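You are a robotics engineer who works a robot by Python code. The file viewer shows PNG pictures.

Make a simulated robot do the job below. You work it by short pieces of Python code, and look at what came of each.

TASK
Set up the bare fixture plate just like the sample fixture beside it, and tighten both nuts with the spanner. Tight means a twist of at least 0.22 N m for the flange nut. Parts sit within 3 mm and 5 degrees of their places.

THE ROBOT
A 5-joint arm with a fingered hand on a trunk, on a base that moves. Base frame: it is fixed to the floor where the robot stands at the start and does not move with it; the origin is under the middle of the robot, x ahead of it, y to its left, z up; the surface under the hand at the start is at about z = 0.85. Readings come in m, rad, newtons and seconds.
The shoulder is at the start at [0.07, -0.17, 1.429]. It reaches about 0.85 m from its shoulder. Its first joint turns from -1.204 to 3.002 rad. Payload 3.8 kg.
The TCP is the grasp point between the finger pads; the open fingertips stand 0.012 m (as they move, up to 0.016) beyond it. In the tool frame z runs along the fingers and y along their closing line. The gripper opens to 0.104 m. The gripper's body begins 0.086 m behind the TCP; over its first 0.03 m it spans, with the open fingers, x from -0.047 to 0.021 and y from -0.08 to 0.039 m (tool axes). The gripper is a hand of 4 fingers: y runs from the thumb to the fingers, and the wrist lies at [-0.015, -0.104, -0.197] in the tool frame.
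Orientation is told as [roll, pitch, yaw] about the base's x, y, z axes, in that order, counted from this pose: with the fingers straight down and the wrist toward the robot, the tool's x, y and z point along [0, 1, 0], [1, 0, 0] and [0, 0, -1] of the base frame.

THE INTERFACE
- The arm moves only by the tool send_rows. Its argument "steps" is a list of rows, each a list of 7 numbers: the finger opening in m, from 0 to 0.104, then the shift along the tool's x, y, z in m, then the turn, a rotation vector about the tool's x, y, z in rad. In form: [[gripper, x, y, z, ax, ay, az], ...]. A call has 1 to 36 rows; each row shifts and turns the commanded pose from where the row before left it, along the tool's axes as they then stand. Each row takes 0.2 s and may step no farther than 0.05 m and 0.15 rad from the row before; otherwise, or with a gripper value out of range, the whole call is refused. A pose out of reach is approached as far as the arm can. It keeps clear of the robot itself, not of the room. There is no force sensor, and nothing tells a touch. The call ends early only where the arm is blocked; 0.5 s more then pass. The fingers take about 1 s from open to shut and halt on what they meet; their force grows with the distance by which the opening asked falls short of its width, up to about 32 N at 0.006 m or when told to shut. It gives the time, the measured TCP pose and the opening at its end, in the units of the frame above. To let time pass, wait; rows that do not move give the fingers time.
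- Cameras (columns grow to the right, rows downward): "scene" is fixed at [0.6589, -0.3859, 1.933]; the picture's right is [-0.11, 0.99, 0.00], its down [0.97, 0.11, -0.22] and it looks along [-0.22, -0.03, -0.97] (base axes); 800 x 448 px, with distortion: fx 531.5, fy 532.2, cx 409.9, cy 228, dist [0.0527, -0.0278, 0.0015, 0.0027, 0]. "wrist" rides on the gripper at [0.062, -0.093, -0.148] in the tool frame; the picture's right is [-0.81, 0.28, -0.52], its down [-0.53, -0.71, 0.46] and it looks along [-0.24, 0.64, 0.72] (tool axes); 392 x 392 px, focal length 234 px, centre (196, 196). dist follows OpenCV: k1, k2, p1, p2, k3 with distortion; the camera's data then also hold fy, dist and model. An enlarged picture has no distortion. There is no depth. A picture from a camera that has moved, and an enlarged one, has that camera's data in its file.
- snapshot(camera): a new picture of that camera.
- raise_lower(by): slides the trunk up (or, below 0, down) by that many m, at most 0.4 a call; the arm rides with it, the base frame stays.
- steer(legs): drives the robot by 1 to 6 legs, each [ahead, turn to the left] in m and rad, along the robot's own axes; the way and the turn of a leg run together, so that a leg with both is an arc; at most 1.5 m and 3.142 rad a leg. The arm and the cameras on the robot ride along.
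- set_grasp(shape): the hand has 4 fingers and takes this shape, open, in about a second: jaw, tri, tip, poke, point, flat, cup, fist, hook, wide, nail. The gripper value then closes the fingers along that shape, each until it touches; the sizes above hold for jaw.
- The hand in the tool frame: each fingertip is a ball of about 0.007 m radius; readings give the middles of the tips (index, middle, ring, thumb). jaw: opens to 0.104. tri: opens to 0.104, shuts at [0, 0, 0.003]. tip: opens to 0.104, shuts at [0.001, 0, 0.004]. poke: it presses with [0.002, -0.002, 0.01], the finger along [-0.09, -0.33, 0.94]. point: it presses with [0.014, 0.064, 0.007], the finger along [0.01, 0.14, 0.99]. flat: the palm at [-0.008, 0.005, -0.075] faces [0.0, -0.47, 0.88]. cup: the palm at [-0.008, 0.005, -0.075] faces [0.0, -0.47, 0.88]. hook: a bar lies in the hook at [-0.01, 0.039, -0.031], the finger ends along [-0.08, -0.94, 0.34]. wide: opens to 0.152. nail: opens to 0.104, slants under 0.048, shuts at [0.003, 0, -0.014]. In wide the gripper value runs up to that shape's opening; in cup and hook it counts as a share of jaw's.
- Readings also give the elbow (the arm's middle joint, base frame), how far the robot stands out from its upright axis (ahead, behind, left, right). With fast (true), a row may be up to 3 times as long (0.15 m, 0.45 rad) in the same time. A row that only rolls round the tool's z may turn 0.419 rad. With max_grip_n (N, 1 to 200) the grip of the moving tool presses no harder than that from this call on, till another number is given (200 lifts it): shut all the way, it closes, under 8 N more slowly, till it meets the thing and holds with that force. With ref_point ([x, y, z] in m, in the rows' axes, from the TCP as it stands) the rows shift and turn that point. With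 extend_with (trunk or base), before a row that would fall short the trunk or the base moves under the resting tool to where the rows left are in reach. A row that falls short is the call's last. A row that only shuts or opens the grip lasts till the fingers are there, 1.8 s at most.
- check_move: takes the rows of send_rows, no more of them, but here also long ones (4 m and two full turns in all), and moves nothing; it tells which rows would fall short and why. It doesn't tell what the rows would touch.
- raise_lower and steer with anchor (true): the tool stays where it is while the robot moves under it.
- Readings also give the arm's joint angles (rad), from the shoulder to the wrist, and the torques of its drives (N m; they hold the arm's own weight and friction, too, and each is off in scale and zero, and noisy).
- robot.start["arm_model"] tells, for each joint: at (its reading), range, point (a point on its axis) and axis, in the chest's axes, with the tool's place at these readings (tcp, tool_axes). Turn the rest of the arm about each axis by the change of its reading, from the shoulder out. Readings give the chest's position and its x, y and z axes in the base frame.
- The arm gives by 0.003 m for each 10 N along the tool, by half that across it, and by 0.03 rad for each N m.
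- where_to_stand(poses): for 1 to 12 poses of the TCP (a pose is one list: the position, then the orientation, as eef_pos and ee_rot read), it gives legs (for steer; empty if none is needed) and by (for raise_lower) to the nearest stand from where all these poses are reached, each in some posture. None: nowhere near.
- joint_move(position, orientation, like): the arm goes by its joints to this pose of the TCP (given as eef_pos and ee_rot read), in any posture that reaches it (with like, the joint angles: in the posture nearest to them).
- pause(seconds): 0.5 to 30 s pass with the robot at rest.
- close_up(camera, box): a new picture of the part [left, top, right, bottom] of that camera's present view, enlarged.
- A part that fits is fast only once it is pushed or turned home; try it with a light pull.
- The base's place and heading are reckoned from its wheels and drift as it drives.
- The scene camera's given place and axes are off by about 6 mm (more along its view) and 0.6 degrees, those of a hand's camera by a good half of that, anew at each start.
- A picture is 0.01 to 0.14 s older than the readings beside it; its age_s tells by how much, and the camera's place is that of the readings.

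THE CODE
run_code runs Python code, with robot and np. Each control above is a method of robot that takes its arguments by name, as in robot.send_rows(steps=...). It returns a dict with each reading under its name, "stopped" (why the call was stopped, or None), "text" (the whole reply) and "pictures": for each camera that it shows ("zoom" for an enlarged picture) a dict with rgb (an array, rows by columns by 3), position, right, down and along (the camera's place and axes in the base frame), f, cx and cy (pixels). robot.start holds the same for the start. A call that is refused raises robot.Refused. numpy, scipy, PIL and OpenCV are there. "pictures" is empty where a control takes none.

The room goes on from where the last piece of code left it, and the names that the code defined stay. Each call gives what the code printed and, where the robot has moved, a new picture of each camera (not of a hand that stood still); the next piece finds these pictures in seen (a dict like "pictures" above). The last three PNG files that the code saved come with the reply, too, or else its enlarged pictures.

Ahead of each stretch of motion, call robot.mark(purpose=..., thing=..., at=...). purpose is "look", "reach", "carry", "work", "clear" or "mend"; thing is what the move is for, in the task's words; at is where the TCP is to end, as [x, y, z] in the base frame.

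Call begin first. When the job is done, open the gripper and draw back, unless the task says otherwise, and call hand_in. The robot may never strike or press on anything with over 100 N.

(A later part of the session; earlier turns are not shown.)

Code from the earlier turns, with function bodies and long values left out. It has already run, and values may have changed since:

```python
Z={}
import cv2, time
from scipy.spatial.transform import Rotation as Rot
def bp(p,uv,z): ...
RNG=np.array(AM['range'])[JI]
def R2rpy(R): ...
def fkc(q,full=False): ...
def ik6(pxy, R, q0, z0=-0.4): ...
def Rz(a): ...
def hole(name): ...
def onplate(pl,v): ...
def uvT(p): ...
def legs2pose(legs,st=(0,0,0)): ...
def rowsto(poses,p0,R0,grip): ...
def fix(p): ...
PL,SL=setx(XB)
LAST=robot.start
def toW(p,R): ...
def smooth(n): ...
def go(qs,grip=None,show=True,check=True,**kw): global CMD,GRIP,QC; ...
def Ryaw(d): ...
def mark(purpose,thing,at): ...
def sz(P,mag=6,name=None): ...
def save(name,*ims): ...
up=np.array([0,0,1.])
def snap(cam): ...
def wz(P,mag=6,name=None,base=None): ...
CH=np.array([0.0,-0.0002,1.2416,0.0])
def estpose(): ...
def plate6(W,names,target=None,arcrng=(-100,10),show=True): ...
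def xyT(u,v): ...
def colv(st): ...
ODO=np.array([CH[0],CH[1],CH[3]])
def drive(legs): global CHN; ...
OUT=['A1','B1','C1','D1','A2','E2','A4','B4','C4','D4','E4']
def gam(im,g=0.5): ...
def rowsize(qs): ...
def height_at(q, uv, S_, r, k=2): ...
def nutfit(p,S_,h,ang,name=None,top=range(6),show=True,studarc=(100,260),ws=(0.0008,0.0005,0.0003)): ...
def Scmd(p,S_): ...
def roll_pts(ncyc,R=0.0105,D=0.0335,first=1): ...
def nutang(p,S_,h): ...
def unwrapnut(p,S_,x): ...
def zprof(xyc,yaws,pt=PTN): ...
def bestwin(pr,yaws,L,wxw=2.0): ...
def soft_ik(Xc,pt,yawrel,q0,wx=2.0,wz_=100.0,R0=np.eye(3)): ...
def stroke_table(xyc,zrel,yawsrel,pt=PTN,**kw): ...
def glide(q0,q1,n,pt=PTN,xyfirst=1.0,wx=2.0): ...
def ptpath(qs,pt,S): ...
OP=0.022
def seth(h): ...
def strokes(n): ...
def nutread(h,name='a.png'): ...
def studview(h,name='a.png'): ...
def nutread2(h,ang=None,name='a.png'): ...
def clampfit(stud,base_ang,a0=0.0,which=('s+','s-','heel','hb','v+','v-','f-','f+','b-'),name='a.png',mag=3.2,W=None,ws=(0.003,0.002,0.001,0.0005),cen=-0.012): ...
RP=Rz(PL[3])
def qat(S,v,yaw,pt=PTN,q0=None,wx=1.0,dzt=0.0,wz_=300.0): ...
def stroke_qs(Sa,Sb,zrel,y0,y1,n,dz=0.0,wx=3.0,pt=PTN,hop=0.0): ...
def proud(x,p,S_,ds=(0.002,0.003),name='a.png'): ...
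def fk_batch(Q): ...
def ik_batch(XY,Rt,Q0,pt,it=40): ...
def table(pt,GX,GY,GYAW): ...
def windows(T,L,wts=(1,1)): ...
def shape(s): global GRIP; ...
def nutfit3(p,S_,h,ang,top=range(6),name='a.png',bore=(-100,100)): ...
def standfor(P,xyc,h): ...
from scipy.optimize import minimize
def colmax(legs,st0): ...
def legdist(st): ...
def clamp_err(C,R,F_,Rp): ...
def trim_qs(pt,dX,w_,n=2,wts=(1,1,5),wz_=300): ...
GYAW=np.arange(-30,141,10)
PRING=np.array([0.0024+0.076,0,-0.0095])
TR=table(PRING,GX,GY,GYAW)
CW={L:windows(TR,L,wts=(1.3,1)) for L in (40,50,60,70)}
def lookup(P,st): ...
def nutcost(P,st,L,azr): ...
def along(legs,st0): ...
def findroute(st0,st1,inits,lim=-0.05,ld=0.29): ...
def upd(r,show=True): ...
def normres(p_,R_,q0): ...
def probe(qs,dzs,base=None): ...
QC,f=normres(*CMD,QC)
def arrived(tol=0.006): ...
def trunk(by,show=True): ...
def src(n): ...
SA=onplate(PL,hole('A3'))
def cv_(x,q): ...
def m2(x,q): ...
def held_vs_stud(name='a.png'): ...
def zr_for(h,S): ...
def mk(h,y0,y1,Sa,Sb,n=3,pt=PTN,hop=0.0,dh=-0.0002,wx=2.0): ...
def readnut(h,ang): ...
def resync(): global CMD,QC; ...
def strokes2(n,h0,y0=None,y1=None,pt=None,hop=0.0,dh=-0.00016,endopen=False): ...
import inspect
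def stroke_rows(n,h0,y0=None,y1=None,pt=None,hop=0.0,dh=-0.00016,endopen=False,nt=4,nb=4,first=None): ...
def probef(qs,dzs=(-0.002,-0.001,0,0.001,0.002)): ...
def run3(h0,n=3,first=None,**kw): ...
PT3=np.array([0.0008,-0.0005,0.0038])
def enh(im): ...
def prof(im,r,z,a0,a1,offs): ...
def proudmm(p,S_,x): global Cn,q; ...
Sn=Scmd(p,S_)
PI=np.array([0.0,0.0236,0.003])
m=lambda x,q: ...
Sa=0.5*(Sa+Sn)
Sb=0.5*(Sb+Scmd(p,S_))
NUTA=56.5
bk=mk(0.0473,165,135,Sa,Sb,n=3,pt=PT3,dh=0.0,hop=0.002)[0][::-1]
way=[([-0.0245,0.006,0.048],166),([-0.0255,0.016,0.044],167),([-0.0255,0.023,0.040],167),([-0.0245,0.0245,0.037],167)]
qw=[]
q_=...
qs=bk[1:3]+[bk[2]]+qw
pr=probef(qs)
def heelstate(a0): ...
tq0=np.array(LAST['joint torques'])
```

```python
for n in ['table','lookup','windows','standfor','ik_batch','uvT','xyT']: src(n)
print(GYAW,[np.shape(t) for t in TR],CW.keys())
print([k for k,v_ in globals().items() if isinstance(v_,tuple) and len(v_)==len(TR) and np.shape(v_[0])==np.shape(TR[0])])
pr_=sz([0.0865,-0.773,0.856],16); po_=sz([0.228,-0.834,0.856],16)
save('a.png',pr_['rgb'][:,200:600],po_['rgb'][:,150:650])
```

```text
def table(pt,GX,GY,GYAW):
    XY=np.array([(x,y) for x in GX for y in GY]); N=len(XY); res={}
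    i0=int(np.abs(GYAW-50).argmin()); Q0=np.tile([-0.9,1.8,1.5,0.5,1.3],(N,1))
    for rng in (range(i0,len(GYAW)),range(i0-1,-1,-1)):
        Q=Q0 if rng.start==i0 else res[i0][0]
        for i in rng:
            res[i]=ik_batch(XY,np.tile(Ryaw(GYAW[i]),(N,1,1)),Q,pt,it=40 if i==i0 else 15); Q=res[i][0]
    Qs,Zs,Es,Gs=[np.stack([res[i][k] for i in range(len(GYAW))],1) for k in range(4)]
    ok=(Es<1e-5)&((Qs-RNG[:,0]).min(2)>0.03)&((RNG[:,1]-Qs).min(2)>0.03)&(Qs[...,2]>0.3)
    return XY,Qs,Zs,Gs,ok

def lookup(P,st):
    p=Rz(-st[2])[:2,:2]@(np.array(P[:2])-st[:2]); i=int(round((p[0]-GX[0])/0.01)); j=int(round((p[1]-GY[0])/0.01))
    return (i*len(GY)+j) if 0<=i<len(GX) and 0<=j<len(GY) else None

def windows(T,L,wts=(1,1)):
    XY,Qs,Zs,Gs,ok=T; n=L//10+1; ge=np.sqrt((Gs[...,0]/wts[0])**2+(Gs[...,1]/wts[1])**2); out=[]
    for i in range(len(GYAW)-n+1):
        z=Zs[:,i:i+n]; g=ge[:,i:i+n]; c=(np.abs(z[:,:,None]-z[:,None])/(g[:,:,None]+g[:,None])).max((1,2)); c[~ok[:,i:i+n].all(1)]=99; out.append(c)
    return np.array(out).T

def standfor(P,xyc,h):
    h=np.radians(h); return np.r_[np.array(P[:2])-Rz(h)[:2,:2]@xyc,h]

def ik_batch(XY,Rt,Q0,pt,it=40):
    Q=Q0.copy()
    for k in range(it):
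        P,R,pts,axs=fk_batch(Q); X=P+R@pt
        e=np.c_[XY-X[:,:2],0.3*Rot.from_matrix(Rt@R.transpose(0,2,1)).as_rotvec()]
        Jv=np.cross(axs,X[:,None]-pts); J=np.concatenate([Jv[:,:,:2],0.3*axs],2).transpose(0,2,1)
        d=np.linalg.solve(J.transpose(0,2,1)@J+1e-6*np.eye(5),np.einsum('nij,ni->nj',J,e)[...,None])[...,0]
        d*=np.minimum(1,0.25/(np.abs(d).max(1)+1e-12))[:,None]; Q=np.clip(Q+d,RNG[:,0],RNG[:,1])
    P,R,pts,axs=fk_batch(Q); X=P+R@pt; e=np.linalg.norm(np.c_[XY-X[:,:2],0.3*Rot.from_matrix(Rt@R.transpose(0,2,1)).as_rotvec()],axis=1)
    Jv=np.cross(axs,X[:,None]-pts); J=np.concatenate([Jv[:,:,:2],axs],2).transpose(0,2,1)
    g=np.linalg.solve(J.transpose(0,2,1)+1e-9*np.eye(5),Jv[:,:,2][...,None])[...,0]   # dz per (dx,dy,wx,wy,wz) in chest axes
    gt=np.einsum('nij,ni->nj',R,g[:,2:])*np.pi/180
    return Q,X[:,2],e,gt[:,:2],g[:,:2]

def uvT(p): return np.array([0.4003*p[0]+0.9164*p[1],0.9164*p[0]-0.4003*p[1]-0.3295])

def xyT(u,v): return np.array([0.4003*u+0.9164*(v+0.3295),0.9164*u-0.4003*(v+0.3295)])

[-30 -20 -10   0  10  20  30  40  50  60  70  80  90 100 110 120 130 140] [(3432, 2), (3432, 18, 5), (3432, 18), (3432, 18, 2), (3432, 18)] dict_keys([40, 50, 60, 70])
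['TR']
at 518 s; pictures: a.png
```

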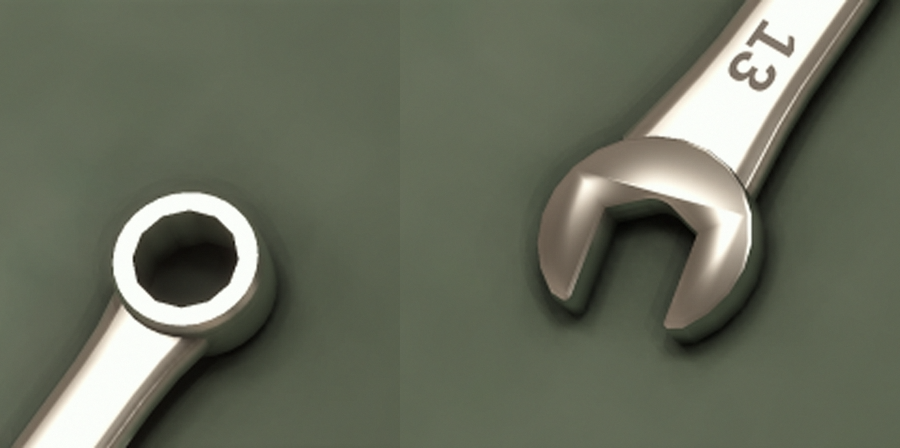

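```python
q=fix(po_); zt=0.857
def B_(u,v): return bp(q,[[u-400+150,v]],zt)
names=dict(tipL=(570,299),rootL=(609,208),throatL=(640,199),throatR=(675,201),rootR=(697,231),tipR=(668,328),outL=(538,245),outR=(752,232),back=(670,138))
Pts={k:B_(*v) for k,v in names.items()}
for k,v in Pts.items(): print(k,v.round(4))
jl=Pts['tipL']-Pts['rootL']; jr=Pts['tipR']-Pts['rootR']; print(np.degrees(np.arctan2(jl[1],jl[0])),np.degrees(np.arctan2(jr[1],jr[0])),np.linalg.norm(jl),np.linalg.norm(jr))
d_=(jl/np.linalg.norm(jl)+jr/np.linalg.norm(jr))/2; n_=np.cross(up,d_); print('gap',(Pts['tipR']-Pts['tipL'])@n_,(Pts['rootR']-Pts['rootL'])@n_,'head width',(Pts['outR']-Pts['outL'])@n_)
rc=bp(fix(pr_),[[186+200,259]],0.859); print('ring',rc)
# all upright postures
rng_=np.random.default_rng(0); Q=rng_.uniform(RNG[:,0]+0.03,RNG[:,1]-0.03,(3000000,5)); out=[]
for i in range(0,len(Q),200000):
    Pq,Rq,_,_=fk_batch(Q[i:i+200000]); k=(Rq[:,2,2]<-np.cos(np.radians(6)))&(Pq[:,2]<-0.15)&(Pq[:,2]>-0.64)
    yaw=np.degrees(np.arctan2(Rq[k,1,1],Rq[k,0,1])); out.append(np.c_[Pq[k],yaw,Q[i:i+200000][k]])
UP=np.vstack(out); print(len(UP))
for a in range(-180,180,20):
    k=(UP[:,3]>=a)&(UP[:,3]<a+20)
    if k.sum(): print(a,k.sum(),'x',np.percentile(UP[k,0],[2,50,98]).round(2),'y',np.percentile(UP[k,1],[2,50,98]).round(2),'z',np.percentile(UP[k,2],[2,98]).round(2),'q',np.median(UP[k,4:],0).round(1))
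```

```text
tipL [ 0.2405 -0.8422  0.857 ]
rootL [ 0.2268 -0.8395  0.857 ]
throatL [ 0.225  -0.8355  0.857 ]
throatR [ 0.2247 -0.8307  0.857 ]
rootR [ 0.2287 -0.8268  0.857 ]
tipR [ 0.2432 -0.8281  0.857 ]
outL [ 0.2332 -0.8481  0.857 ]
outR [ 0.228  -0.8193  0.857 ]
back [ 0.2157 -0.8331  0.857 ]
-11.230227500816598 -4.869547895009044 0.014013851532537083 0.014489903530879509
gap 0.014368012889317671 0.012789091379379747 head width 0.027766104926181652
ring [ 0.0938 -0.7729  0.859 ]
3691
-180 58 x [0.08 0.37 0.48] y [-0.8  -0.45 -0.26] z [-0.63 -0.25] q [ 0.7  0.4  0.4 -1.8  2.6]
-160 111 x [-0.44  0.27  0.43] y [-0.85 -0.52 -0.29] z [-0.63 -0.2 ] q [ 0.4  0.5  0.7 -1.6  2.3]
-140 161 x [-0.48  0.25  0.42] y [-0.86 -0.61 -0.34] z [-0.63 -0.17] q [ 0.3  0.7  0.7 -1.4  1.9]
-120 237 x [-0.43  0.08  0.46] y [-0.86 -0.63 -0.38] z [-0.63 -0.17] q [ 0.7  0.9  0.9 -1.2  1.4]
-100 298 x [-0.34  0.18  0.52] y [-0.87 -0.65 -0.39] z [-0.63 -0.16] q [ 0.4  0.9  0.9 -1.2  1.3]
-80 355 x [-0.31  0.23  0.59] y [-0.87 -0.6  -0.37] z [-0.64 -0.17] q [ 0.3  0.8  1.  -1.1  1.1]
-60 391 x [-0.26  0.26  0.68] y [-0.84 -0.57 -0.34] z [-0.63 -0.17] q [ 0.   0.9  0.9 -1.   1. ]
-40 447 x [-0.23  0.33  0.73] y [-0.82 -0.47 -0.25] z [-0.63 -0.17] q [-0.4  0.9  1.2 -0.8  0.9]
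-20 493 x [-0.23  0.32  0.77] y [-0.78 -0.35 -0.09] z [-0.63 -0.17] q [-0.8  0.8  1.5 -0.6  0.7]
0 496 x [-0.27  0.35  0.77] y [-0.74 -0.31  0.01] z [-0.63 -0.19] q [-0.9  0.8  1.4 -0.3  0.6]
20 257 x [-0.07  0.43  0.73] y [-0.72 -0.32  0.1 ] z [-0.59 -0.17] q [-0.8  1.5  1.4 -0.1  1. ]
40 105 x [0.19 0.39 0.54] y [-0.71 -0.35 -0.17] z [-0.46 -0.16] q [-0.9  2.   1.8  0.3  1.3]
60 83 x [0.24 0.37 0.51] y [-0.68 -0.37 -0.17] z [-0.44 -0.16] q [-0.9  2.1  1.6  0.7  1. ]
80 67 x [0.26 0.38 0.5 ] y [-0.51 -0.28 -0.16] z [-0.4  -0.15] q [-0.9  2.3  1.8  0.7  0.9]
100 46 x [0.26 0.36 0.5 ] y [-0.46 -0.25 -0.18] z [-0.38 -0.17] q [-0.9  2.4  2.   0.7  0.7]
120 6 x [0.2  0.31 0.46] y [-0.34 -0.22 -0.16] z [-0.35 -0.22] q [-1.   2.5  2.1  0.5  0.5]
140 29 x [-0.51 -0.05  0.31] y [-0.75 -0.03  0.08] z [-0.63 -0.25] q [-0.9 -0.3  1.5 -1.6 -2.7]
160 51 x [-0.45  0.4   0.5 ] y [-0.79 -0.12  0.03] z [-0.64 -0.2 ] q [ 0.9 -0.1  0.4 -1.9 -2.7]
at 518 s; pictures: none, as the robot has not moved
```

```python
import time
t0=time.time()
GX2=np.arange(-0.05,0.761,0.02); GY2=np.arange(-0.86,0.101,0.02); GW=np.arange(-150,141,10)
XY2=np.array([(x_,y_) for x_ in GX2 for y_ in GY2]); N2=len(XY2)
def table2(pt,y0,q0):
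    res={}; i0=int(np.abs(GW-y0).argmin())
    for rng in (range(i0,len(GW)),range(i0-1,-1,-1)):
        Q=np.tile(q0,(N2,1)) if rng.start==i0 else res[i0][0]
        for i in rng:
            res[i]=ik_batch(XY2,np.tile(Ryaw(GW[i]),(N2,1,1)),Q,pt,it=40 if i==i0 else 14); Q=res[i][0]
    Qs,Zs,Es,Gs,Hs=[np.stack([res[i][k] for i in range(len(GW))],1) for k in range(5)]
    ok=(Es<1e-5)&((Qs-RNG[:,0]).min(2)>0.05)&((RNG[:,1]-Qs).min(2)>0.05)&(Qs[...,2]>0.3)&(Zs>-0.56)&(Zs<-0.18)
    return Qs,Zs,Gs,Hs,ok
PJ=np.array([0.076,0.0,-0.010]); PG=np.array([0.0026,-0.001,-0.010])
seeds=[(50,[-0.9,1.8,1.5,0.5,1.3]),(-60,[0.0,0.9,0.9,-1.0,1.0]),(-90,[0.0,1.5,1.2,-1.2,1.5]),(0,[-0.9,0.8,1.4,-0.3,0.6])]
TJ=[table2(PJ,*s) for s in seeds]; TG=[table2(PG,*s) for s in seeds]
print(time.time()-t0)
for T in TG: print(T[4].sum(0))
for T in TJ: print(T[4].sum(0))
```

```text
20.500417709350586
[  0   0   1   2   4   3   6  22  50  72  97 142 216 301 424 481 518 511 403 328 261 210 166 127 101  78  61  27   0   0]
[ 32  45  66  85 101 117 126 151 191 167 152 135 136 146 202 225 278 302 216 134  79  44  16   5   2   2   2   2   0   0]
[ 43  57  84 105 125 146 157 153 149 134 129 126 135 190 232 247 289 300 217 138  80  46  17   6   2   2   2   2   0   0]
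[  0   0   1   2   4   3   6  24  52  78 120 173 260 367 504 561 581 555 431 335 260 209 164 125  98  75  58  25   0   0]
[  0   0   2   3   4   6  19  41  51  66  94 141 206 301 423 476 502 496 396 321 260 210 162 128 101  78  57  25   0   0]
[ 22  36  55  72  88 105 134 177 197 175 159 155 147 166 212 231 274 307 230 165 125  97  72  55  41  28  17   7   0   0]
[ 38  54  79 106 124 147 168 171 153 137 135 144 164 198 219 220 244 248 211 157 121  95  70  53  39  27  17   7   0   0]
[  0   0   2   3   4   6  19  41  56  78 106 160 243 363 498 557 572 550 429 334 259 209 161 127 101  78  57  25   0   0]
at 518 s; pictures: none, as the robot has not moved
```

```python
t0=time.time()
ST=np.array([np.r_[xyT(u,v),np.radians(h)] for u in np.arange(-0.5,0.45,0.02) for v in np.arange(-0.66,-0.05,0.02) for h in np.arange(-100,91,5)])
okst=np.array([legdist(s)>=0.285 and colv(s)<=-0.045 for s in ST]); ST=ST[okst]; print(len(ST))
def relxy(P,ST): d=np.array(P[:2])-ST[:,:2]; c,s=np.cos(ST[:,2]),np.sin(ST[:,2]); return np.c_[c*d[:,0]+s*d[:,1],-s*d[:,0]+c*d[:,1]]
def Rbatch(yaws): return Rot.from_euler('z',np.radians(yaws)[:,None]).as_matrix()@Ryaw(0)
def seedQ(T,xy,yr):
    i=np.clip(np.round((xy[:,0]-GX2[0])/0.02).astype(int),0,len(GX2)-1); j=np.clip(np.round((xy[:,1]-GY2[0])/0.02).astype(int),0,len(GY2)-1); k=np.clip(np.round((yr-GW[0])/10).astype(int),0,len(GW)-1)
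    return T[0][i*len(GY2)+j,k],T[4][i*len(GY2)+j,k]
def okq(Q,Z,E,m=0.05): return (E<1e-5)&((Q-RNG[:,0]).min(1)>m)&((RNG[:,1]-Q).min(1)>m)&(Q[:,2]>0.3)&(Z>-0.56)&(Z<-0.18)
SPC=np.array([0.163,-0.8025,0.853])
xy=relxy(SPC,ST); yr=(-113.3-np.degrees(ST[:,2])+180)%360-180; PICK=np.full(len(ST),np.nan); PICKQ=np.zeros((len(ST),5)); PICKG=np.zeros((len(ST),4))
for T in TG:
    Q0,o=seedQ(T,xy,yr); k=np.where(o)[0]
    Q,Zz,E,G,H=ik_batch(xy[k],Rbatch(yr[k]),Q0[k],PG,it=12); g=okq(Q,Zz,E); PICK[k[g]]=Zz[g]; PICKQ[k[g]]=Q[g]; PICKG[k[g]]=np.c_[G,H][g]
print('pick stands',np.isfinite(PICK).sum())
def swingcost(P,az0,L):
    xy=relxy(P,ST); ym=(az0+90-L/2-np.degrees(ST[:,2])+180)%360-180; best=np.full(len(ST),99.); BQ=np.zeros((len(ST),5)); BZ=np.zeros(len(ST)); offs_=np.linspace(0,L/2,4)[1:]
    for T in TJ:
        Q0,o=seedQ(T,xy,ym); k=np.where(o)[0]; r0=ik_batch(xy[k],Rbatch(ym[k]),Q0[k],PJ,it=10); g=okq(*r0[:3]); zs=[r0[1]]; gs=[np.linalg.norm(r0[3],axis=1)]
        for sg in(1,-1):
            Q=r0[0]
            for d in offs_:
                r=ik_batch(xy[k],Rbatch(ym[k]+sg*d),Q,PJ,it=10); g&=okq(*r[:3])&(np.abs(r[0]-Q).max(1)<0.6); Q=r[0]; zs.append(r[1]); gs.append(np.linalg.norm(r[3],axis=1))
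        z=np.array(zs).T; ge=np.array(gs).T; c=(np.abs(z[:,:,None]-z[:,None])/(ge[:,:,None]+ge[:,None])).max((1,2)); c[~g]=99
        b=c<best[k]; best[k[b]]=c[b]; BQ[k[b]]=r0[0][b]; BZ[k[b]]=z[b].mean(1)
    return best,BQ,BZ
SE3=onplate(PL,hole('E3'))
SW={('E',-44):swingcost(SE3,-44,70),('A',41):swingcost(SA,41,70),('A',161):swingcost(SA,161,70)}
print(time.time()-t0)
for key,(c,BQ,BZ) in SW.items():
    print(key,[(int((c<t).sum())) for t in(2,3,4,6)])
    for i in np.argsort(c)[:6]: print('   ',uvT(ST[i]).round(2),round(np.degrees(ST[i,2])),c[i].round(2),BQ[i].round(2),BZ[i].round(3),'pick',PICK[i].round(3))
```

```text
47548
pick stands 1456
8.011503458023071
('E', -44) [5, 7, 7, 13]
    [-0.48 -0.24] 65 0.79 [-0.75  0.96  1.92 -0.99  1.68] -0.496 pick nan
    [-0.44 -0.26] 60 0.89 [-0.81  1.04  1.95 -0.93  1.72] -0.494 pick nan
    [-0.5  -0.26] 70 1.44 [-0.76  0.95  1.76 -0.87  1.76] -0.533 pick nan
    [-0.34 -0.28] 45 1.95 [-0.87  1.2   2.04 -0.84  1.67] -0.467 pick nan
    [-0.36 -0.3 ] 50 1.97 [-0.84  1.11  1.89 -0.75  1.65] -0.493 pick nan
    [-0.38 -0.32] 55 2.38 [-0.8   1.04  1.72 -0.66  1.64] -0.518 pick nan
('A', 41) [0, 0, 0, 10]
    [ 0.1 -0.4] 15 4.68 [-0.88  2.2   1.1   1.3   1.02] -0.242 pick nan
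    [ 0.12 -0.36] 10 4.81 [-0.89  2.24  1.29  1.15  0.97] -0.268 pick nan
    [ 0.1  -0.36] 10 5.07 [-0.82  2.28  1.32  1.16  1.03] -0.24 pick nan
    [ 0.08 -0.38] 15 5.39 [-0.88  2.2   1.24  1.16  1.02] -0.261 pick nan
    [ 0.1  -0.34] 10 5.6 [-0.87  2.25  1.41  1.04  0.98] -0.277 pick nan
    [ 0.06 -0.4 ] 20 5.64 [-0.92  2.13  1.15  1.19  1.02] -0.273 pick nan
('A', 161) [3, 4, 5, 6]
    [ 0.42 -0.34] -10 1.34 [ 0.16  0.54  1.27 -1.84  2.14] -0.542 pick nan
    [ 0.42 -0.36] -10 1.46 [ 0.22  0.56  1.29 -1.92  2.1 ] -0.514 pick nan
    [ 0.38 -0.4 ] -5 1.64 [ 0.28  0.55  1.19 -1.91  2.15] -0.512 pick nan
    [ 0.4 -0.4] -5 2.93 [ 0.3   0.56  1.06 -1.79  2.14] -0.525 pick nan
    [ 0.4  -0.42] -5 3.3 [ 0.35  0.59  1.11 -1.89  2.1 ] -0.488 pick nan
    [ 0.42 -0.42] -5 4.29 [ 0.37  0.6   0.99 -1.78  2.08] -0.499 pick nan
at 518 s; pictures: none, as the robot has not moved
```

```python
t0=time.time()
for key,P_,az in ((('E',-44,50),SE3,-44),(('E',-104,50),SE3,-104),(('A',41,50),SA,41),(('A',161,50),SA,161),(('A',-19,20),SA,-19),(('E',-44,35),SE3,-44),(('A',41,35),SA,41)):
    SW[key]=swingcost(P_,az,key[2])
    c,BQ,BZ=SW[key]; print(key,[(int((c<t).sum())) for t in(2,3,4,6,50)])
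    for i in np.argsort(c)[:4]: print('   ',uvT(ST[i]).round(2),round(np.degrees(ST[i,2])),c[i].round(2),BQ[i].round(2),BZ[i].round(3),'pick',PICK[i].round(3))
UV=np.array([uvT(s) for s in ST]); HD=np.degrees(ST[:,2]).round()
for h in np.unique(HD[np.isfinite(PICK)]):
    k=np.isfinite(PICK)&(HD==h); print('pick h',h,k.sum(),'u',UV[k,0].min().round(2),UV[k,0].max().round(2),'v',UV[k,1].min().round(2),UV[k,1].max().round(2),'z',PICK[k].min().round(2),PICK[k].max().round(2))
for ke in (('E',-44,50),('E',-104,50),('E',-44,35)):
    for ka in (('A',41,50),('A',161,50),('A',41,35)):
        c=np.maximum(SW[ke][0],SW[ka][0]); i=c.argmin()
        if c[i]<50: print(ke,ka,UV[i].round(2),HD[i],SW[ke][0][i].round(1),SW[ka][0][i].round(1),PICK[i])
```

```text
('E', -44, 50) [3, 8, 16, 89, 2635]
    [-0.44 -0.26] 60 0.88 [-0.82  1.08  1.87 -0.74  1.61] -0.497 pick nan
    [-0.42 -0.22] 55 1.41 [-0.83  1.1   2.09 -0.91  1.56] -0.459 pick nan
    [-0.32 -0.24] 40 1.43 [-0.89  1.26  2.15 -0.79  1.52] -0.442 pick nan
    [-0.36 -0.3 ] 50 2.13 [-0.86  1.18  1.83 -0.58  1.58] -0.494 pick nan
('E', -104, 50) [51, 58, 66, 86, 113]
    [-0.28 -0.36] 45 0.1 [-0.61  0.77  1.82 -1.29  1.9 ] -0.54 pick nan
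    [-0.32 -0.36] 50 0.21 [-0.57  0.73  1.76 -1.3   1.92] -0.554 pick nan
    [-0.28 -0.34] 45 0.23 [-0.66  0.79  1.94 -1.37  1.94] -0.515 pick nan
    [-0.42 -0.3 ] 60 0.27 [-0.52  0.68  1.91 -1.59  2.01] -0.527 pick nan
('A', 41, 50) [0, 19, 53, 166, 1084]
    [ 0.1 -0.4] 15 2.03 [-0.91  2.26  1.08  1.39  0.91] -0.223 pick nan
    [ 0.1  -0.36] 10 2.19 [-0.83  2.35  1.3   1.27  0.93] -0.219 pick nan
    [ 0.12 -0.36] 10 2.22 [-0.91  2.3   1.28  1.23  0.86] -0.253 pick nan
    [ 0.08 -0.38] 15 2.24 [-0.9   2.27  1.22  1.26  0.92] -0.243 pick nan
('A', 161, 50) [21, 28, 30, 34, 35]
    [ 0.22 -0.48] 10 0.45 [ 0.33  0.54  1.08 -1.88  2.21] -0.514 pick nan
    [ 0.16 -0.5 ] 15 0.69 [ 0.4   0.52  1.   -1.9   2.27] -0.506 pick nan
    [ 0.34 -0.42] 0 0.7 [ 0.21  0.56  1.15 -1.76  2.11] -0.539 pick nan
    [ 0.28 -0.46] 5 0.72 [ 0.29  0.56  1.13 -1.86  2.14] -0.515 pick nan
('A', -19, 20) [39, 287, 915, 3370, 4900]
    [ 0.44 -0.28] -5 1.11 [-1.03  1.93  0.72  1.48  0.94] -0.251 pick nan
    [ 0.44 -0.3 ] 0 1.14 [-1.03  1.87  0.54  1.61  0.96] -0.229 pick nan
    [ 0.42 -0.28] -5 1.27 [-1.03  1.93  0.83  1.37  0.94] -0.277 pick nan
    [ 0.42 -0.28] -10 1.32 [-0.96  2.05  0.86  1.41  1.01] -0.229 pick nan
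('E', -44, 35) [27, 88, 190, 527, 4021]
    [-0.3 -0.2] 35 0.64 [-0.91  1.36  2.29 -0.78  1.45] -0.414 pick nan
    [-0.5  -0.26] 70 0.71 [-0.81  1.06  1.66 -0.57  1.62] -0.527 pick nan
    [-0.38 -0.26] 50 1.21 [-0.89  1.26  1.96 -0.62  1.56] -0.468 pick nan
    [-0.46 -0.3 ] 65 1.24 [-0.85  1.14  1.62 -0.45  1.64] -0.512 pick nan
('A', 41, 35) [65, 137, 235, 550, 1083]
    [ 0.02 -0.4 ] 25 0.95 [-0.99  2.19  1.13  1.27  0.85] -0.267 pick nan
    [ 0.04 -0.36] 20 0.96 [-0.98  2.24  1.33  1.12  0.81] -0.289 pick nan
    [ 0.06 -0.34] 15 0.99 [-0.93  2.31  1.42  1.09  0.82] -0.273 pick nan
    [ 0.   -0.44] 30 1.01 [-0.97  2.15  0.87  1.49  0.9 ] -0.22 pick nan
pick h -55.0 20 u -0.06 0.14 v -0.12 -0.08 z -0.46 -0.32
pick h -50.0 63 u -0.16 0.16 v -0.16 -0.06 z -0.54 -0.29
pick h -45.0 82 u -0.18 0.14 v -0.2 -0.06 z -0.56 -0.2
pick h -40.0 96 u -0.22 0.16 v -0.24 -0.06 z -0.55 -0.26
pick h -35.0 105 u -0.24 0.14 v -0.28 -0.06 z -0.56 -0.18
pick h -30.0 109 u -0.26 0.1 v -0.32 -0.06 z -0.56 -0.21
pick h -25.0 123 u -0.28 0.08 v -0.36 -0.06 z -0.55 -0.19
pick h -20.0 124 u -0.3 0.02 v -0.4 -0.06 z -0.56 -0.2
pick h -15.0 124 u -0.32 0.04 v -0.44 -0.06 z -0.55 -0.32
pick h -10.0 123 u -0.34 -0.02 v -0.46 -0.06 z -0.56 -0.33
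pick h -5.0 117 u -0.36 -0.06 v -0.5 -0.06 z -0.56 -0.31
pick h 0.0 104 u -0.38 -0.12 v -0.54 -0.06 z -0.56 -0.3
pick h 5.0 88 u -0.42 -0.16 v -0.56 -0.08 z -0.56 -0.34
pick h 10.0 75 u -0.48 -0.22 v -0.58 -0.1 z -0.56 -0.34
pick h 15.0 54 u -0.5 -0.26 v -0.6 -0.22 z -0.56 -0.34
pick h 20.0 30 u -0.5 -0.34 v -0.62 -0.52 z -0.56 -0.32
pick h 25.0 15 u -0.5 -0.34 v -0.64 -0.56 z -0.55 -0.31
pick h 30.0 4 u -0.5 -0.42 v -0.66 -0.64 z -0.4 -0.29
('E', -44, 50) ('A', 41, 50) [-0.08 -0.38] 30.0 7.7 4.7 nan
('E', -44, 50) ('A', 41, 35) [-0.08 -0.38] 30.0 7.7 2.4 nan
('E', -104, 50) ('A', 41, 50) [-0.4  -0.26] 65.0 2.2 10.4 nan
('E', -104, 50) ('A', 41, 35) [-0.4  -0.26] 65.0 2.2 7.1 nan
('E', -44, 35) ('A', 41, 50) [-0.14 -0.36] 35.0 6.0 5.7 nan
('E', -44, 35) ('A', 41, 35) [-0.14 -0.36] 35.0 6.0 3.4 nan
at 518 s; pictures: none, as the robot has not moved
```

```python
JA=np.radians(15)
def jawdir(yaw): a=np.radians(yaw+90)+JA; return np.array([np.cos(a),np.sin(a)])
def evalstand(st,P_,az0,q0,L=70,full=False,back=0.022):
    ys=az0+90-np.linspace(0,L,8); pts=[np.array(P_[:2])]*8+[P_[:2]-back*jawdir(y) for y in ys[[0,3,7]]]; yy=np.r_[ys,ys[[0,3,7]]]
    xy=(np.array(pts)-st[:2])@Rz(st[2])[:2,:2]; yr=yy-np.degrees(st[2]); Q=np.tile(q0,(len(yy),1))
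    r=ik_batch(xy,Rbatch(yr),Q,PJ,it=25); ok=okq(*r[:3],m=0.04)
    z=r[1]; ge=np.linalg.norm(r[3],axis=1); c=np.abs(z[:,None]-z[None])/(ge[:,None]+ge[None])
    if full: return r,ok,c.max(),yy
    return c.max()+20*(~ok).sum()
res={}
for name,P_,az0,keys in (('E',SE3,-44,[('E',-44),('E',-44,50)]),('E2',SE3,-104,[('E',-104,50)]),('A',SA,41,[('A',41),('A',41,50)]),('A2',SA,161,[('A',161),('A',161,50)])):
    L=56 if name=='E2' else 70; out=[]
    for key in keys:
        c,BQ,BZ=SW[key]
        for i in np.argsort(c)[:7]:
            def f(x_):
                st=np.r_[xyT(*x_[:2]),x_[2]]; return evalstand(st,P_,az0,BQ[i],L)+300*max(0,0.287-legdist(st))+300*max(0,colv(st)+0.047)
            s=minimize(f,np.r_[UV[i],ST[i,2]],method='Nelder-Mead',options=dict(maxfev=120,initial_simplex=np.r_[UV[i],ST[i,2]]+np.vstack([np.zeros(3),np.diag([0.015,0.015,0.04])])))
            out.append((s.fun,s.x,BQ[i]))
    out.sort(key=lambda t:t[0]); res[name]=out
    for fun,x_,q0 in out[:5]:
        r,ok,cm,yy=evalstand(np.r_[xyT(*x_[:2]),x_[2]],P_,az0,q0,L,True); print(name,round(fun,2),x_[:2].round(3),round(np.degrees(x_[2]),1),'z',r[1][:8].round(2),'q',r[0][0].round(2),r[0][7].round(2))
```

```text
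E 0.84 [-0.433 -0.261] 58.2 z [-0.48 -0.49 -0.49 -0.48 -0.5  -0.49 -0.48 -0.47] q [-0.91  1.33  1.77 -0.33  1.5 ] [-0.59  0.76  2.14 -1.61  1.86]
E 0.84 [-0.433 -0.261] 58.2 z [-0.48 -0.49 -0.49 -0.48 -0.5  -0.49 -0.48 -0.47] q [-0.91  1.33  1.77 -0.33  1.5 ] [-0.59  0.76  2.14 -1.61  1.86]
E 0.85 [-0.433 -0.261] 58.2 z [-0.48 -0.49 -0.49 -0.48 -0.5  -0.49 -0.48 -0.47] q [-0.91  1.33  1.77 -0.33  1.5 ] [-0.59  0.77  2.14 -1.6   1.86]
E 0.85 [-0.432 -0.261] 58.1 z [-0.48 -0.49 -0.49 -0.48 -0.5  -0.49 -0.48 -0.47] q [-0.91  1.34  1.77 -0.33  1.5 ] [-0.59  0.77  2.14 -1.61  1.85]
E 0.85 [-0.434 -0.261] 58.3 z [-0.48 -0.49 -0.49 -0.48 -0.5  -0.49 -0.49 -0.47] q [-0.9   1.33  1.76 -0.32  1.5 ] [-0.59  0.76  2.13 -1.6   1.86]
E2 0.27 [-0.277 -0.361] 44.6 z [-0.54 -0.54 -0.54 -0.54 -0.54 -0.54 -0.54 -0.54] q [-0.73  0.93  1.73 -0.85  1.71] [-0.38  0.58  1.79 -1.73  2.13]
E2 0.3 [-0.31  -0.351] 48.0 z [-0.54 -0.54 -0.54 -0.54 -0.54 -0.53 -0.54 -0.54] q [-0.74  0.92  1.77 -0.93  1.76] [-0.35  0.56  1.79 -1.78  2.16]
E2 0.3 [-0.315 -0.348] 48.6 z [-0.54 -0.54 -0.54 -0.54 -0.53 -0.53 -0.53 -0.54] q [-0.74  0.92  1.78 -0.95  1.77] [-0.35  0.56  1.79 -1.79  2.17]
E2 0.33 [-0.367 -0.314] 54.5 z [-0.52 -0.52 -0.52 -0.52 -0.52 -0.52 -0.52 -0.53] q [-0.77  0.93  1.91 -1.12  1.87] [-0.33  0.52  1.85 -1.92  2.24]
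E2 0.33 [-0.368 -0.314] 54.5 z [-0.52 -0.52 -0.52 -0.52 -0.52 -0.52 -0.52 -0.53] q [-0.77  0.93  1.91 -1.12  1.87] [-0.33  0.52  1.85 -1.92  2.24]
A 5.57 [ 0.136 -0.348] 8.1 z [-0.3  -0.27 -0.25 -0.25 -0.26 -0.28 -0.3  -0.32] q [-1.11  2.48  1.3   1.23  0.47] [-0.9   1.99  1.43  0.69  1.24]
A 5.57 [ 0.136 -0.348] 8.1 z [-0.3  -0.27 -0.25 -0.25 -0.26 -0.28 -0.3  -0.32] q [-1.11  2.48  1.3   1.23  0.47] [-0.9   1.99  1.43  0.69  1.24]
A 5.58 [ 0.135 -0.349] 8.3 z [-0.3  -0.27 -0.25 -0.25 -0.26 -0.28 -0.3  -0.32] q [-1.11  2.48  1.3   1.23  0.47] [-0.9   1.99  1.43  0.69  1.24]
A 5.58 [ 0.135 -0.349] 8.3 z [-0.3  -0.27 -0.25 -0.25 -0.26 -0.28 -0.3  -0.32] q [-1.11  2.48  1.3   1.23  0.47] [-0.9   1.99  1.43  0.69  1.24]
A 5.61 [ 0.132 -0.351] 8.8 z [-0.3  -0.27 -0.25 -0.25 -0.26 -0.28 -0.3  -0.32] q [-1.11  2.47  1.29  1.24  0.47] [-0.9   1.98  1.42  0.69  1.24]
A2 1.87 [ 0.394 -0.381] -7.1 z [-0.54 -0.52 -0.51 -0.5  -0.5  -0.51 -0.53 -0.52] q [-0.01  0.63  1.34 -1.45  1.75] [ 0.76  0.46  0.36 -1.73  2.58]
A2 1.87 [ 0.394 -0.381] -7.1 z [-0.54 -0.52 -0.51 -0.5  -0.5  -0.51 -0.53 -0.52] q [-0.01  0.63  1.34 -1.45  1.75] [ 0.76  0.46  0.36 -1.73  2.58]
A2 1.87 [ 0.394 -0.381] -7.1 z [-0.54 -0.52 -0.51 -0.5  -0.49 -0.51 -0.53 -0.52] q [-0.01  0.63  1.34 -1.45  1.75] [ 0.76  0.46  0.36 -1.73  2.58]
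A2 1.87 [ 0.395 -0.381] -7.2 z [-0.54 -0.52 -0.51 -0.5  -0.5  -0.51 -0.52 -0.52] q [-0.01  0.63  1.34 -1.45  1.74] [ 0.76  0.46  0.36 -1.73  2.58]
A2 1.88 [ 0.392 -0.383] -7.0 z [-0.54 -0.52 -0.5  -0.49 -0.49 -0.51 -0.52 -0.52] q [-0.01  0.63  1.35 -1.46  1.75] [ 0.76  0.46  0.36 -1.74  2.58]
at 518 s; pictures: none, as the robot has not moved
```

```python
qE0=res['E'][0][2]
def pickinfo(st):
    xy=relxy(SPC,st[None]); yr=np.array([(-113.3-np.degrees(st[2])+180)%360-180]); out=[]
    for T in TG[1:3]:
        Q0,o=seedQ(T,xy,yr); Q,Zz,E,G,H=ik_batch(xy,Rbatch(yr),Q0,PG,it=25)
        if okq(Q,Zz,E)[0]: return xy[0].round(3),Zz[0].round(3),Q[0].round(2),(G[0]*1e3).round(1),H[0].round(2)
for u in (-0.26,-0.28,-0.30,-0.32,-0.34,-0.36,-0.38):
    for v_ in (-0.18,-0.20,-0.22,-0.24,-0.26):
        cs=[(evalstand(np.r_[xyT(u,v_),np.radians(h)],SE3,-44,qE0),h) for h in np.arange(25,60,1.0)]; c,h=min(cs)
        if c<4:
            st=np.r_[xyT(u,v_),np.radians(h)]; r,ok,cm,yy=evalstand(st,SE3,-44,qE0,70,True)
            print(u,v_,h,round(c,2),'z',r[1][[0,3,7]].round(2),'qmax',r[0].max(0).round(2),'qmin',r[0].min(0).round(2),'leg %.3f col %.3f'%(legdist(st),colv(st)))
for u,v_ in ((-0.30,-0.22),(-0.32,-0.24)):
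    for h in (-10,0,5,10,15): print(u,v_,h,pickinfo(np.r_[xyT(u,v_),np.radians(h)]),round(colv(np.r_[xyT(u,v_),np.radians(h)]),3))
```

```text
-0.28 -0.26 35.0 3.8 z [-0.44 -0.45 -0.41] qmax [-0.63  1.57  2.42 -0.18  1.79] qmin [-0.94  0.72  1.87 -1.58  1.08] leg 0.442 col -0.178
-0.3 -0.26 36.0 3.86 z [-0.43 -0.43 -0.4 ] qmax [-0.6   1.61  2.42 -0.21  1.87] qmin [-0.95  0.82  1.89 -1.65  1.39] leg 0.426 col -0.176
-0.32 -0.26 40.0 2.72 z [-0.44 -0.44 -0.41] qmax [-0.62  1.55  2.4  -0.23  1.77] qmin [-0.93  0.82  1.86 -1.65  1.25] leg 0.411 col -0.168
-0.34 -0.26 43.0 2.46 z [-0.44 -0.45 -0.42] qmax [-0.61  1.52  2.37 -0.24  1.79] qmin [-0.93  0.82  1.84 -1.67  1.35] leg 0.396 col -0.163
-0.36 -0.26 45.0 2.21 z [-0.44 -0.44 -0.42] qmax [-0.57  1.53  2.36 -0.26  1.78] qmin [-0.93  0.79  1.84 -1.7   1.33] leg 0.382 col -0.160
-0.38 -0.24 49.0 3.82 z [-0.45 -0.52 -0.4 ] qmax [-0.58  1.44  2.42 -0.32  1.84] qmin [-0.92  0.79  1.86 -1.8   1.23] leg 0.354 col -0.134
-0.38 -0.26 49.0 1.96 z [-0.46 -0.45 -0.43] qmax [-0.59  1.46  2.3  -0.26  1.83] qmin [-0.92  0.79  1.8  -1.67  1.48] leg 0.368 col -0.154
-0.3 -0.22 -10 (array([ 0.264, -0.445]), np.float64(-0.518), array([-0.38,  0.64,  1.86, -1.69,  1.98]), array([-13. ,   2.1]), array([0.48, 1.27])) -0.239
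-0.3 -0.22 0 None -0.215
-0.3 -0.22 5 None -0.203
-0.3 -0.22 10 None -0.191
-0.3 -0.22 15 None -0.18
-0.32 -0.24 -10 (array([ 0.288, -0.43 ]), np.float64(-0.484), array([-0.31,  0.63,  1.94, -1.83,  1.94]), array([-14. ,   1.5]), array([0.66, 1.46])) -0.259
-0.32 -0.24 0 None -0.235
-0.32 -0.24 5 None -0.223
-0.32 -0.24 10 None -0.211
-0.32 -0.24 15 None -0.2
at 518 s; pictures: none, as the robot has not moved
```

```python
st0=np.array([CH[0],CH[1],CH[3]]); print(uvT(st0))
for u,v_ in ((-0.34,-0.26),(-0.36,-0.26),(-0.38,-0.26),(-0.40,-0.26),(-0.43,-0.26)):
    for h in (-20,-15,-10,-5,0,5,10,15,20):
        st=np.r_[xyT(u,v_),np.radians(h)]; pi_=pickinfo(st)
        if pi_ is not None: print(u,v_,h,pi_,round(legdist(st),3))
k=np.where(np.isfinite(PICK)&(np.linalg.norm(UV-[-0.36,-0.24],axis=1)<0.11)&(HD>=0))[0]
for i in k: print(UV[i].round(2),HD[i],PICK[i].round(2),PICKQ[i].round(2),(PICKG[i,:2]*1e3).round(0),PICKG[i,2:].round(1))
```

```text
[-0.4042 -0.1817]
-0.34 -0.26 -5 (array([ 0.275, -0.441]), np.float64(-0.512), array([-0.32,  0.61,  1.84, -1.77,  2.01]), array([-13.7,   2.4]), array([0.62, 1.34])) 0.396
-0.36 -0.26 -5 (array([ 0.281, -0.422]), np.float64(-0.481), array([-0.3 ,  0.61,  1.96, -1.9 ,  2.  ]), array([-14.5,   2.2]), array([0.73, 1.56])) 0.382
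-0.36 -0.26 0 (array([ 0.243, -0.445]), np.float64(-0.544), array([-0.37,  0.59,  1.77, -1.7 ,  2.11]), array([-13.2,   3.7]), array([0.51, 1.26])) 0.382
-0.38 -0.26 0 (array([ 0.251, -0.426]), np.float64(-0.515), array([-0.36,  0.59,  1.88, -1.82,  2.1 ]), array([-13.7,   3.6]), array([0.58, 1.44])) 0.368
-0.4 -0.26 5 (array([ 0.223, -0.429]), np.float64(-0.546), array([-0.4 ,  0.56,  1.8 , -1.75,  2.2 ]), array([-13.2,   4.9]), array([0.48, 1.37])) 0.355
-0.43 -0.26 5 (array([ 0.237, -0.403]), np.float64(-0.498), array([-0.38,  0.56,  1.98, -1.95,  2.18]), array([-14.1,   4.8]), array([0.62, 1.69])) 0.336
[-0.46 -0.28] 10.0 -0.52 [-0.35  0.53  1.87 -1.91  2.24] [-14.   6.] [0.6 1.6]
[-0.46 -0.26] 10.0 -0.52 [-0.41  0.53  1.95 -1.94  2.27] [-14.   6.] [0.6 1.7]
[-0.46 -0.22] 15.0 -0.55 [-0.56  0.49  1.92 -1.81  2.41] [-12.   8.] [0.3 1.7]
[-0.44 -0.28] 10.0 -0.56 [-0.36  0.53  1.75 -1.78  2.25] [-13.   6.] [0.5 1.4]
[-0.44 -0.26] 10.0 -0.55 [-0.42  0.53  1.83 -1.8   2.27] [-13.   6.] [0.5 1.5]
[-0.44 -0.24] 10.0 -0.54 [-0.48  0.53  1.91 -1.83  2.3 ] [-13.   6.] [0.4 1.6]
[-0.44 -0.22] 10.0 -0.53 [-0.54  0.53  2.   -1.87  2.34] [-13.   7.] [0.3 1.7]
[-0.42 -0.32] 5.0 -0.52 [-0.22  0.56  1.74 -1.84  2.1 ] [-15.   4.] [0.8 1.4]
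[-0.42 -0.3 ] 5.0 -0.52 [-0.27  0.56  1.79 -1.85  2.13] [-14.   4.] [0.7 1.4]
[-0.42 -0.28] 5.0 -0.52 [-0.33  0.56  1.86 -1.87  2.16] [-14.   4.] [0.7 1.5]
[-0.42 -0.26] 5.0 -0.52 [-0.39  0.56  1.92 -1.88  2.19] [-14.   5.] [0.6 1.6]
[-0.42 -0.24] 5.0 -0.51 [-0.45  0.56  1.99 -1.9   2.22] [-13.   5.] [0.5 1.6]
[-0.42 -0.22] 5.0 -0.5 [-0.51  0.56  2.06 -1.92  2.25] [-13.   5.] [0.4 1.7]
[-0.42 -0.22] 10.0 -0.56 [-0.56  0.53  1.88 -1.74  2.34] [-12.   7.] [0.3 1.5]
[-0.42 -0.2 ] 5.0 -0.49 [-0.57  0.57  2.14 -1.95  2.29] [-13.   6.] [0.3 1.8]
[-0.42 -0.2 ] 10.0 -0.54 [-0.62  0.54  1.97 -1.77  2.38] [-12.   7.] [0.2 1.6]
[-0.4  -0.34] 5.0 -0.55 [-0.17  0.57  1.56 -1.71  2.07] [-14.   3.] [0.8 1.1]
[-0.4 -0.3] 5.0 -0.55 [-0.28  0.56  1.68 -1.73  2.13] [-14.   4.] [0.6 1.2]
[-0.4  -0.28] 5.0 -0.55 [-0.34  0.56  1.74 -1.74  2.16] [-13.   4.] [0.6 1.3]
[-0.4  -0.26] 5.0 -0.55 [-0.4   0.56  1.8  -1.75  2.2 ] [-13.   5.] [0.5 1.4]
[-0.4  -0.24] 5.0 -0.54 [-0.46  0.56  1.87 -1.77  2.23] [-13.   5.] [0.4 1.4]
[-0.4  -0.22] 5.0 -0.53 [-0.53  0.57  1.94 -1.79  2.26] [-13.   6.] [0.3 1.5]
[-0.4 -0.2] 5.0 -0.52 [-0.59  0.57  2.02 -1.81  2.3 ] [-12.   6.] [0.3 1.6]
[-0.4  -0.18] 5.0 -0.51 [-0.66  0.58  2.1  -1.83  2.33] [-12.   6.] [0.2 1.7]
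[-0.4  -0.18] 10.0 -0.56 [-0.69  0.55  1.94 -1.68  2.41] [-12.   8.] [0.1 1.6]
[-0.4  -0.16] 5.0 -0.5 [-0.72  0.59  2.18 -1.86  2.37] [-12.   7.] [0.1 1.7]
[-0.4  -0.16] 10.0 -0.54 [-0.77  0.56  2.04 -1.72  2.45] [-11.   8.] [-0.   1.7]
[-0.38 -0.34] 0.0 -0.5 [-0.12  0.59  1.69 -1.83  1.97] [-16.   2.] [1.  1.3]
[-0.38 -0.32] 0.0 -0.51 [-0.18  0.59  1.73 -1.82  2.  ] [-15.   2.] [0.9 1.3]
[-0.38 -0.3 ] 0.0 -0.51 [-0.24  0.59  1.78 -1.82  2.04] [-15.   3.] [0.8 1.4]
[-0.38 -0.28] 0.0 -0.51 [-0.3   0.59  1.83 -1.82  2.07] [-14.   3.] [0.7 1.4]
[-0.38 -0.26] 0.0 -0.51 [-0.36  0.59  1.88 -1.82  2.1 ] [-14.   4.] [0.6 1.4]
[-0.38 -0.24] 0.0 -0.51 [-0.42  0.59  1.94 -1.83  2.14] [-13.   4.] [0.5 1.5]
[-0.38 -0.22] 0.0 -0.51 [-0.48  0.59  2.   -1.84  2.17] [-13.   4.] [0.4 1.5]
[-0.38 -0.2 ] 0.0 -0.5 [-0.55  0.6   2.06 -1.85  2.21] [-13.   5.] [0.3 1.6]
[-0.38 -0.2 ] 5.0 -0.55 [-0.6   0.57  1.9  -1.69  2.3 ] [-12.   6.] [0.2 1.4]
[-0.38 -0.18] 0.0 -0.5 [-0.61  0.61  2.13 -1.86  2.25] [-12.   5.] [0.2 1.6]
[-0.38 -0.18] 5.0 -0.54 [-0.66  0.58  1.98 -1.71  2.34] [-12.   6.] [0.1 1.5]
[-0.38 -0.16] 0.0 -0.49 [-0.68  0.62  2.19 -1.87  2.29] [-12.   5.] [0.2 1.7]
[-0.38 -0.16] 5.0 -0.53 [-0.73  0.59  2.06 -1.73  2.38] [-11.   7.] [0.  1.6]
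[-0.38 -0.14] 0.0 -0.47 [-0.75  0.64  2.27 -1.89  2.33] [-12.   6.] [0.1 1.8]
[-0.38 -0.14] 5.0 -0.51 [-0.81  0.61  2.14 -1.75  2.42] [-11.   7.] [-0.   1.6]
[-0.38 -0.14] 10.0 -0.55 [-0.84  0.57  2.02 -1.63  2.5 ] [-11.   9.] [-0.1  1.6]
[-0.36 -0.34] 0.0 -0.53 [-0.13  0.59  1.57 -1.71  1.98] [-15.   2.] [0.9 1.1]
[-0.36 -0.32] 0.0 -0.54 [-0.19  0.59  1.62 -1.7   2.01] [-14.   2.] [0.8 1.1]
[-0.36 -0.3 ] 0.0 -0.54 [-0.25  0.59  1.66 -1.7   2.04] [-14.   3.] [0.7 1.2]
[-0.36 -0.28] 0.0 -0.54 [-0.31  0.59  1.71 -1.7   2.08] [-14.   3.] [0.6 1.2]
[-0.36 -0.26] 0.0 -0.54 [-0.37  0.59  1.77 -1.7   2.11] [-13.   4.] [0.5 1.3]
[-0.36 -0.24] 0.0 -0.54 [-0.43  0.59  1.82 -1.7   2.14] [-13.   4.] [0.4 1.3]
[-0.36 -0.22] 0.0 -0.54 [-0.49  0.59  1.88 -1.71  2.18] [-13.   4.] [0.3 1.4]
[-0.36 -0.2 ] 0.0 -0.53 [-0.56  0.6   1.94 -1.72  2.22] [-12.   5.] [0.3 1.4]
[-0.36 -0.18] 0.0 -0.53 [-0.62  0.61  2.01 -1.73  2.25] [-12.   5.] [0.2 1.4]
[-0.36 -0.16] 0.0 -0.52 [-0.69  0.62  2.07 -1.74  2.3 ] [-12.   6.] [0.1 1.5]
[-0.36 -0.14] 0.0 -0.51 [-0.76  0.64  2.15 -1.76  2.34] [-11.   6.] [0.  1.6]
[-0.36 -0.14] 5.0 -0.54 [-0.81  0.61  2.03 -1.64  2.42] [-11.   7.] [-0.1  1.5]
[-0.34 -0.34] 0.0 -0.56 [-0.13  0.59  1.46 -1.59  1.97] [-14.   2.] [0.8 0.9]
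[-0.34 -0.2 ] 0.0 -0.56 [-0.56  0.6   1.83 -1.6   2.22] [-12.   5.] [0.2 1.3]
[-0.34 -0.18] 0.0 -0.55 [-0.62  0.61  1.89 -1.61  2.25] [-12.   5.] [0.1 1.3]
[-0.34 -0.16] 0.0 -0.54 [-0.69  0.62  1.96 -1.62  2.3 ] [-11.   6.] [0.  1.4]
[-0.34 -0.14] 0.0 -0.53 [-0.77  0.64  2.03 -1.64  2.34] [-11.   6.] [-0.   1.4]
[-0.32 -0.14] 0.0 -0.56 [-0.76  0.64  1.91 -1.53  2.34] [-11.   7.] [-0.1  1.3]
at 518 s; pictures: none, as the robot has not moved
```

```python
for h in (2,4,6,8): print(h,pickinfo(np.r_[st0[:2],np.radians(h)]),round(colv(np.r_[st0[:2],np.radians(h)]),3))
HP=5.0; stP=np.r_[st0[:2],np.radians(HP)]
xy=relxy(SPC,stP[None])[0]; Rr=Ryaw(-113.3-HP); qP,zP,e=ik6(xy-(Rr@PG)[:2],Rr,pickinfo(stP)[2]); print(qP,zP,e)
for d in (0.08,0.085,0.09,0.095):
    s1=legs2pose([[-d,0]],stP); cs=[(evalstand(np.r_[s1[:2],np.radians(h)],SE3,-44,qE0),h) for h in np.arange(50,68,0.5)]; print(d,uvT(s1).round(3),min(cs))
def jpath(q0,q1,via=None,vmax=0.042,wmax=0.13):
    for n in range(3,70):
        qs=[(1-s)*q0+s*q1+(0 if via is None else 4*s*(1-s)*(via-(q0+q1)/2)) for s in smooth(n)]
        rows=np.array(rowsto([fkc(q_) for q_ in qs],*fkc(q0),0))
        if np.linalg.norm(rows[:,1:4],axis=1).max()<vmax*1.12 and np.linalg.norm(rows[:,4:],axis=1).max()<wmax*1.12: return qs
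qs=jpath(QC,qP); print(len(qs))
for q_ in qs[::4]+[qs[-1]]:
    p_,R_,pts_,_=fkc(q_,True); print(p_.round(3),np.degrees(R2rpy(R_)).round(0),'elbow',pts_[2].round(2),'wrist',pts_[3].round(2))
print(probef(qs[:36]))
```

```text
2 None -0.172
4 (array([ 0.163, -0.385]), np.float64(-0.496), array([-0.63,  0.58,  2.15, -1.89,  2.31]), array([-12.2,   5.9]), array([0.23, 1.73])) -0.167
6 (array([ 0.149, -0.391]), np.float64(-0.515), array([-0.66,  0.57,  2.08, -1.83,  2.35]), array([-12. ,   6.5]), array([0.18, 1.66])) -0.162
8 (array([ 0.136, -0.396]), np.float64(-0.534), array([-0.67,  0.56,  2.02, -1.76,  2.38]), array([-11.8,   7.1]), array([0.13, 1.61])) -0.158
[-0.646   0.5792  2.1146 -1.859   2.3278] -0.5160854218990543 2.1736125407054096e-11
0.08 [-0.442 -0.252] (np.float64(1.3273536955915193), np.float64(58.5))
0.085 [-0.445 -0.256] (np.float64(1.0418320649177537), np.float64(59.5))
0.09 [-0.447 -0.261] (np.float64(1.1888179030514123), np.float64(60.0))
0.095 [-0.45  -0.265] (np.float64(1.4036983476971192), np.float64(60.5))
40
[ 0.461 -0.337 -0.312] [ -1.  10. 105.] elbow [ 0.31 -0.38  0.12] wrist [ 0.49 -0.4  -0.1 ]
[ 0.464 -0.359 -0.324] [-5. 11. 93.] elbow [ 0.29 -0.4   0.11] wrist [ 0.47 -0.42 -0.11]
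[ 0.466 -0.395 -0.343] [-11.  10.  72.] elbow [ 0.25 -0.44  0.09] wrist [ 0.42 -0.45 -0.13]
[ 0.457 -0.439 -0.366] [-15.   5.  45.] elbow [ 0.2  -0.48  0.06] wrist [ 0.37 -0.48 -0.16]
[ 0.43  -0.481 -0.395] [-14.  -2.  15.] elbow [ 0.13 -0.5   0.01] wrist [ 0.31 -0.48 -0.2 ]
[ 0.382 -0.508 -0.428] [ -8.  -7. -17.] elbow [ 0.06 -0.51 -0.05] wrist [ 0.26 -0.46 -0.24]
[ 0.319 -0.51  -0.462] [ -1.  -8. -49.] elbow [ 0.01 -0.49 -0.11] wrist [ 0.23 -0.42 -0.28]
[ 0.255 -0.485 -0.491] [  3.  -4. -77.] elbow [-0.03 -0.45 -0.16] wrist [ 0.2  -0.37 -0.3 ]
[ 0.202 -0.443 -0.509] [  3.  -1. -99.] elbow [-0.06 -0.41 -0.21] wrist [ 0.19 -0.33 -0.31]
[ 0.166 -0.405 -0.515] [   1.   -0. -113.] elbow [-0.07 -0.37 -0.24] wrist [ 0.19 -0.3  -0.32]
[ 0.153 -0.388 -0.516] [  -0.    0. -118.] elbow [-0.08 -0.36 -0.24] wrist [ 0.19 -0.29 -0.32]
['-2:ok', '-1:ok', '0:ok', '1:ok', '2:ok']
at 518 s; pictures: scene, wrist
```

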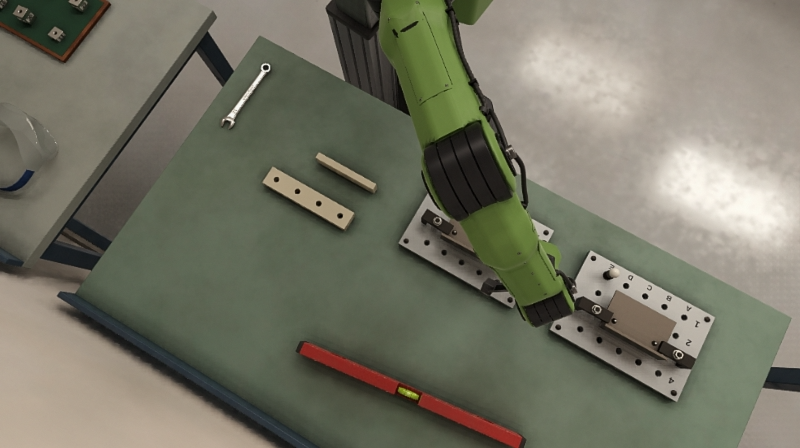

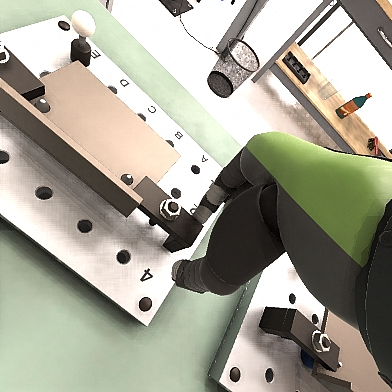

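```python
mark('clear','clamp at A3',[0.495,-0.17,1.19])
go(trim_qs(PI,RP@np.array([-0.003,0,0])+0.004*up,np.zeros(3),n=1),0.034); resync()
trunk(1.484-CH[2])
mark('reach','spanner',[0.20,-0.80,0.968])
drive([[0.0,float(np.radians(HP)-CH[3])]]); shape('nail'); resync(); print(CH,ODO,LAST['robot x, y, heading'])
s1=sz(onplate(PL,[0,0,0.03]),4.2); s2=sz(onplate(SL,[0,0,0.03]),4.2); save('a.png',gam(s1['rgb'][:,130:670],0.7),gam(s2['rgb'][:,130:670],0.7))
```

```text
trim: left over deg [-0.26  0.03  0.  ] mm [ 0.  0. -0.]
t 518.7 stop None pos [ 0.4868 -0.1904  0.918 ] rpy [ -0.63   9.4  166.98] open 0.0345 err mm [-1.   0.5  0.1] deg [-0.2  -0.06  0.02] tq [13.13  5.4  -2.39  0.43  0.05]
t 522.0 stop None pos [ 0.4877 -0.1914  1.1776] rpy [ -0.69   9.17 166.98] open 0.0356 err mm [-0.3 -0.4  0.1] deg [-0.09  0.15  0.02] tq [13.44  5.54 -2.8   0.5   0.11]
t 525.1 stop None pos [ 0.4616 -0.7184  1.1774] rpy [ -0.74   9.68 111.31] open 0.0356 err mm [ 1.1  1.7 -0.1] deg [-0.38 -0.08  0.07] tq [12.72  5.32 -2.79  0.48  0.09]
t 526.0 stop None pos [ 0.4619 -0.7185  1.1773] rpy [ -0.74   9.68 111.34] open 0.0958 err mm [ 1.3  1.6 -0.2] deg [-0.38 -0.08  0.1 ] tq [12.95  5.03 -2.44  0.41  0.04]
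[-0.0264 -0.4295  1.484   0.0873] [-0.004  -0.4418  0.122 ] [-0.0009, -0.439, 0.127]
at 526 s; pictures: scene, wrist, a.png
```

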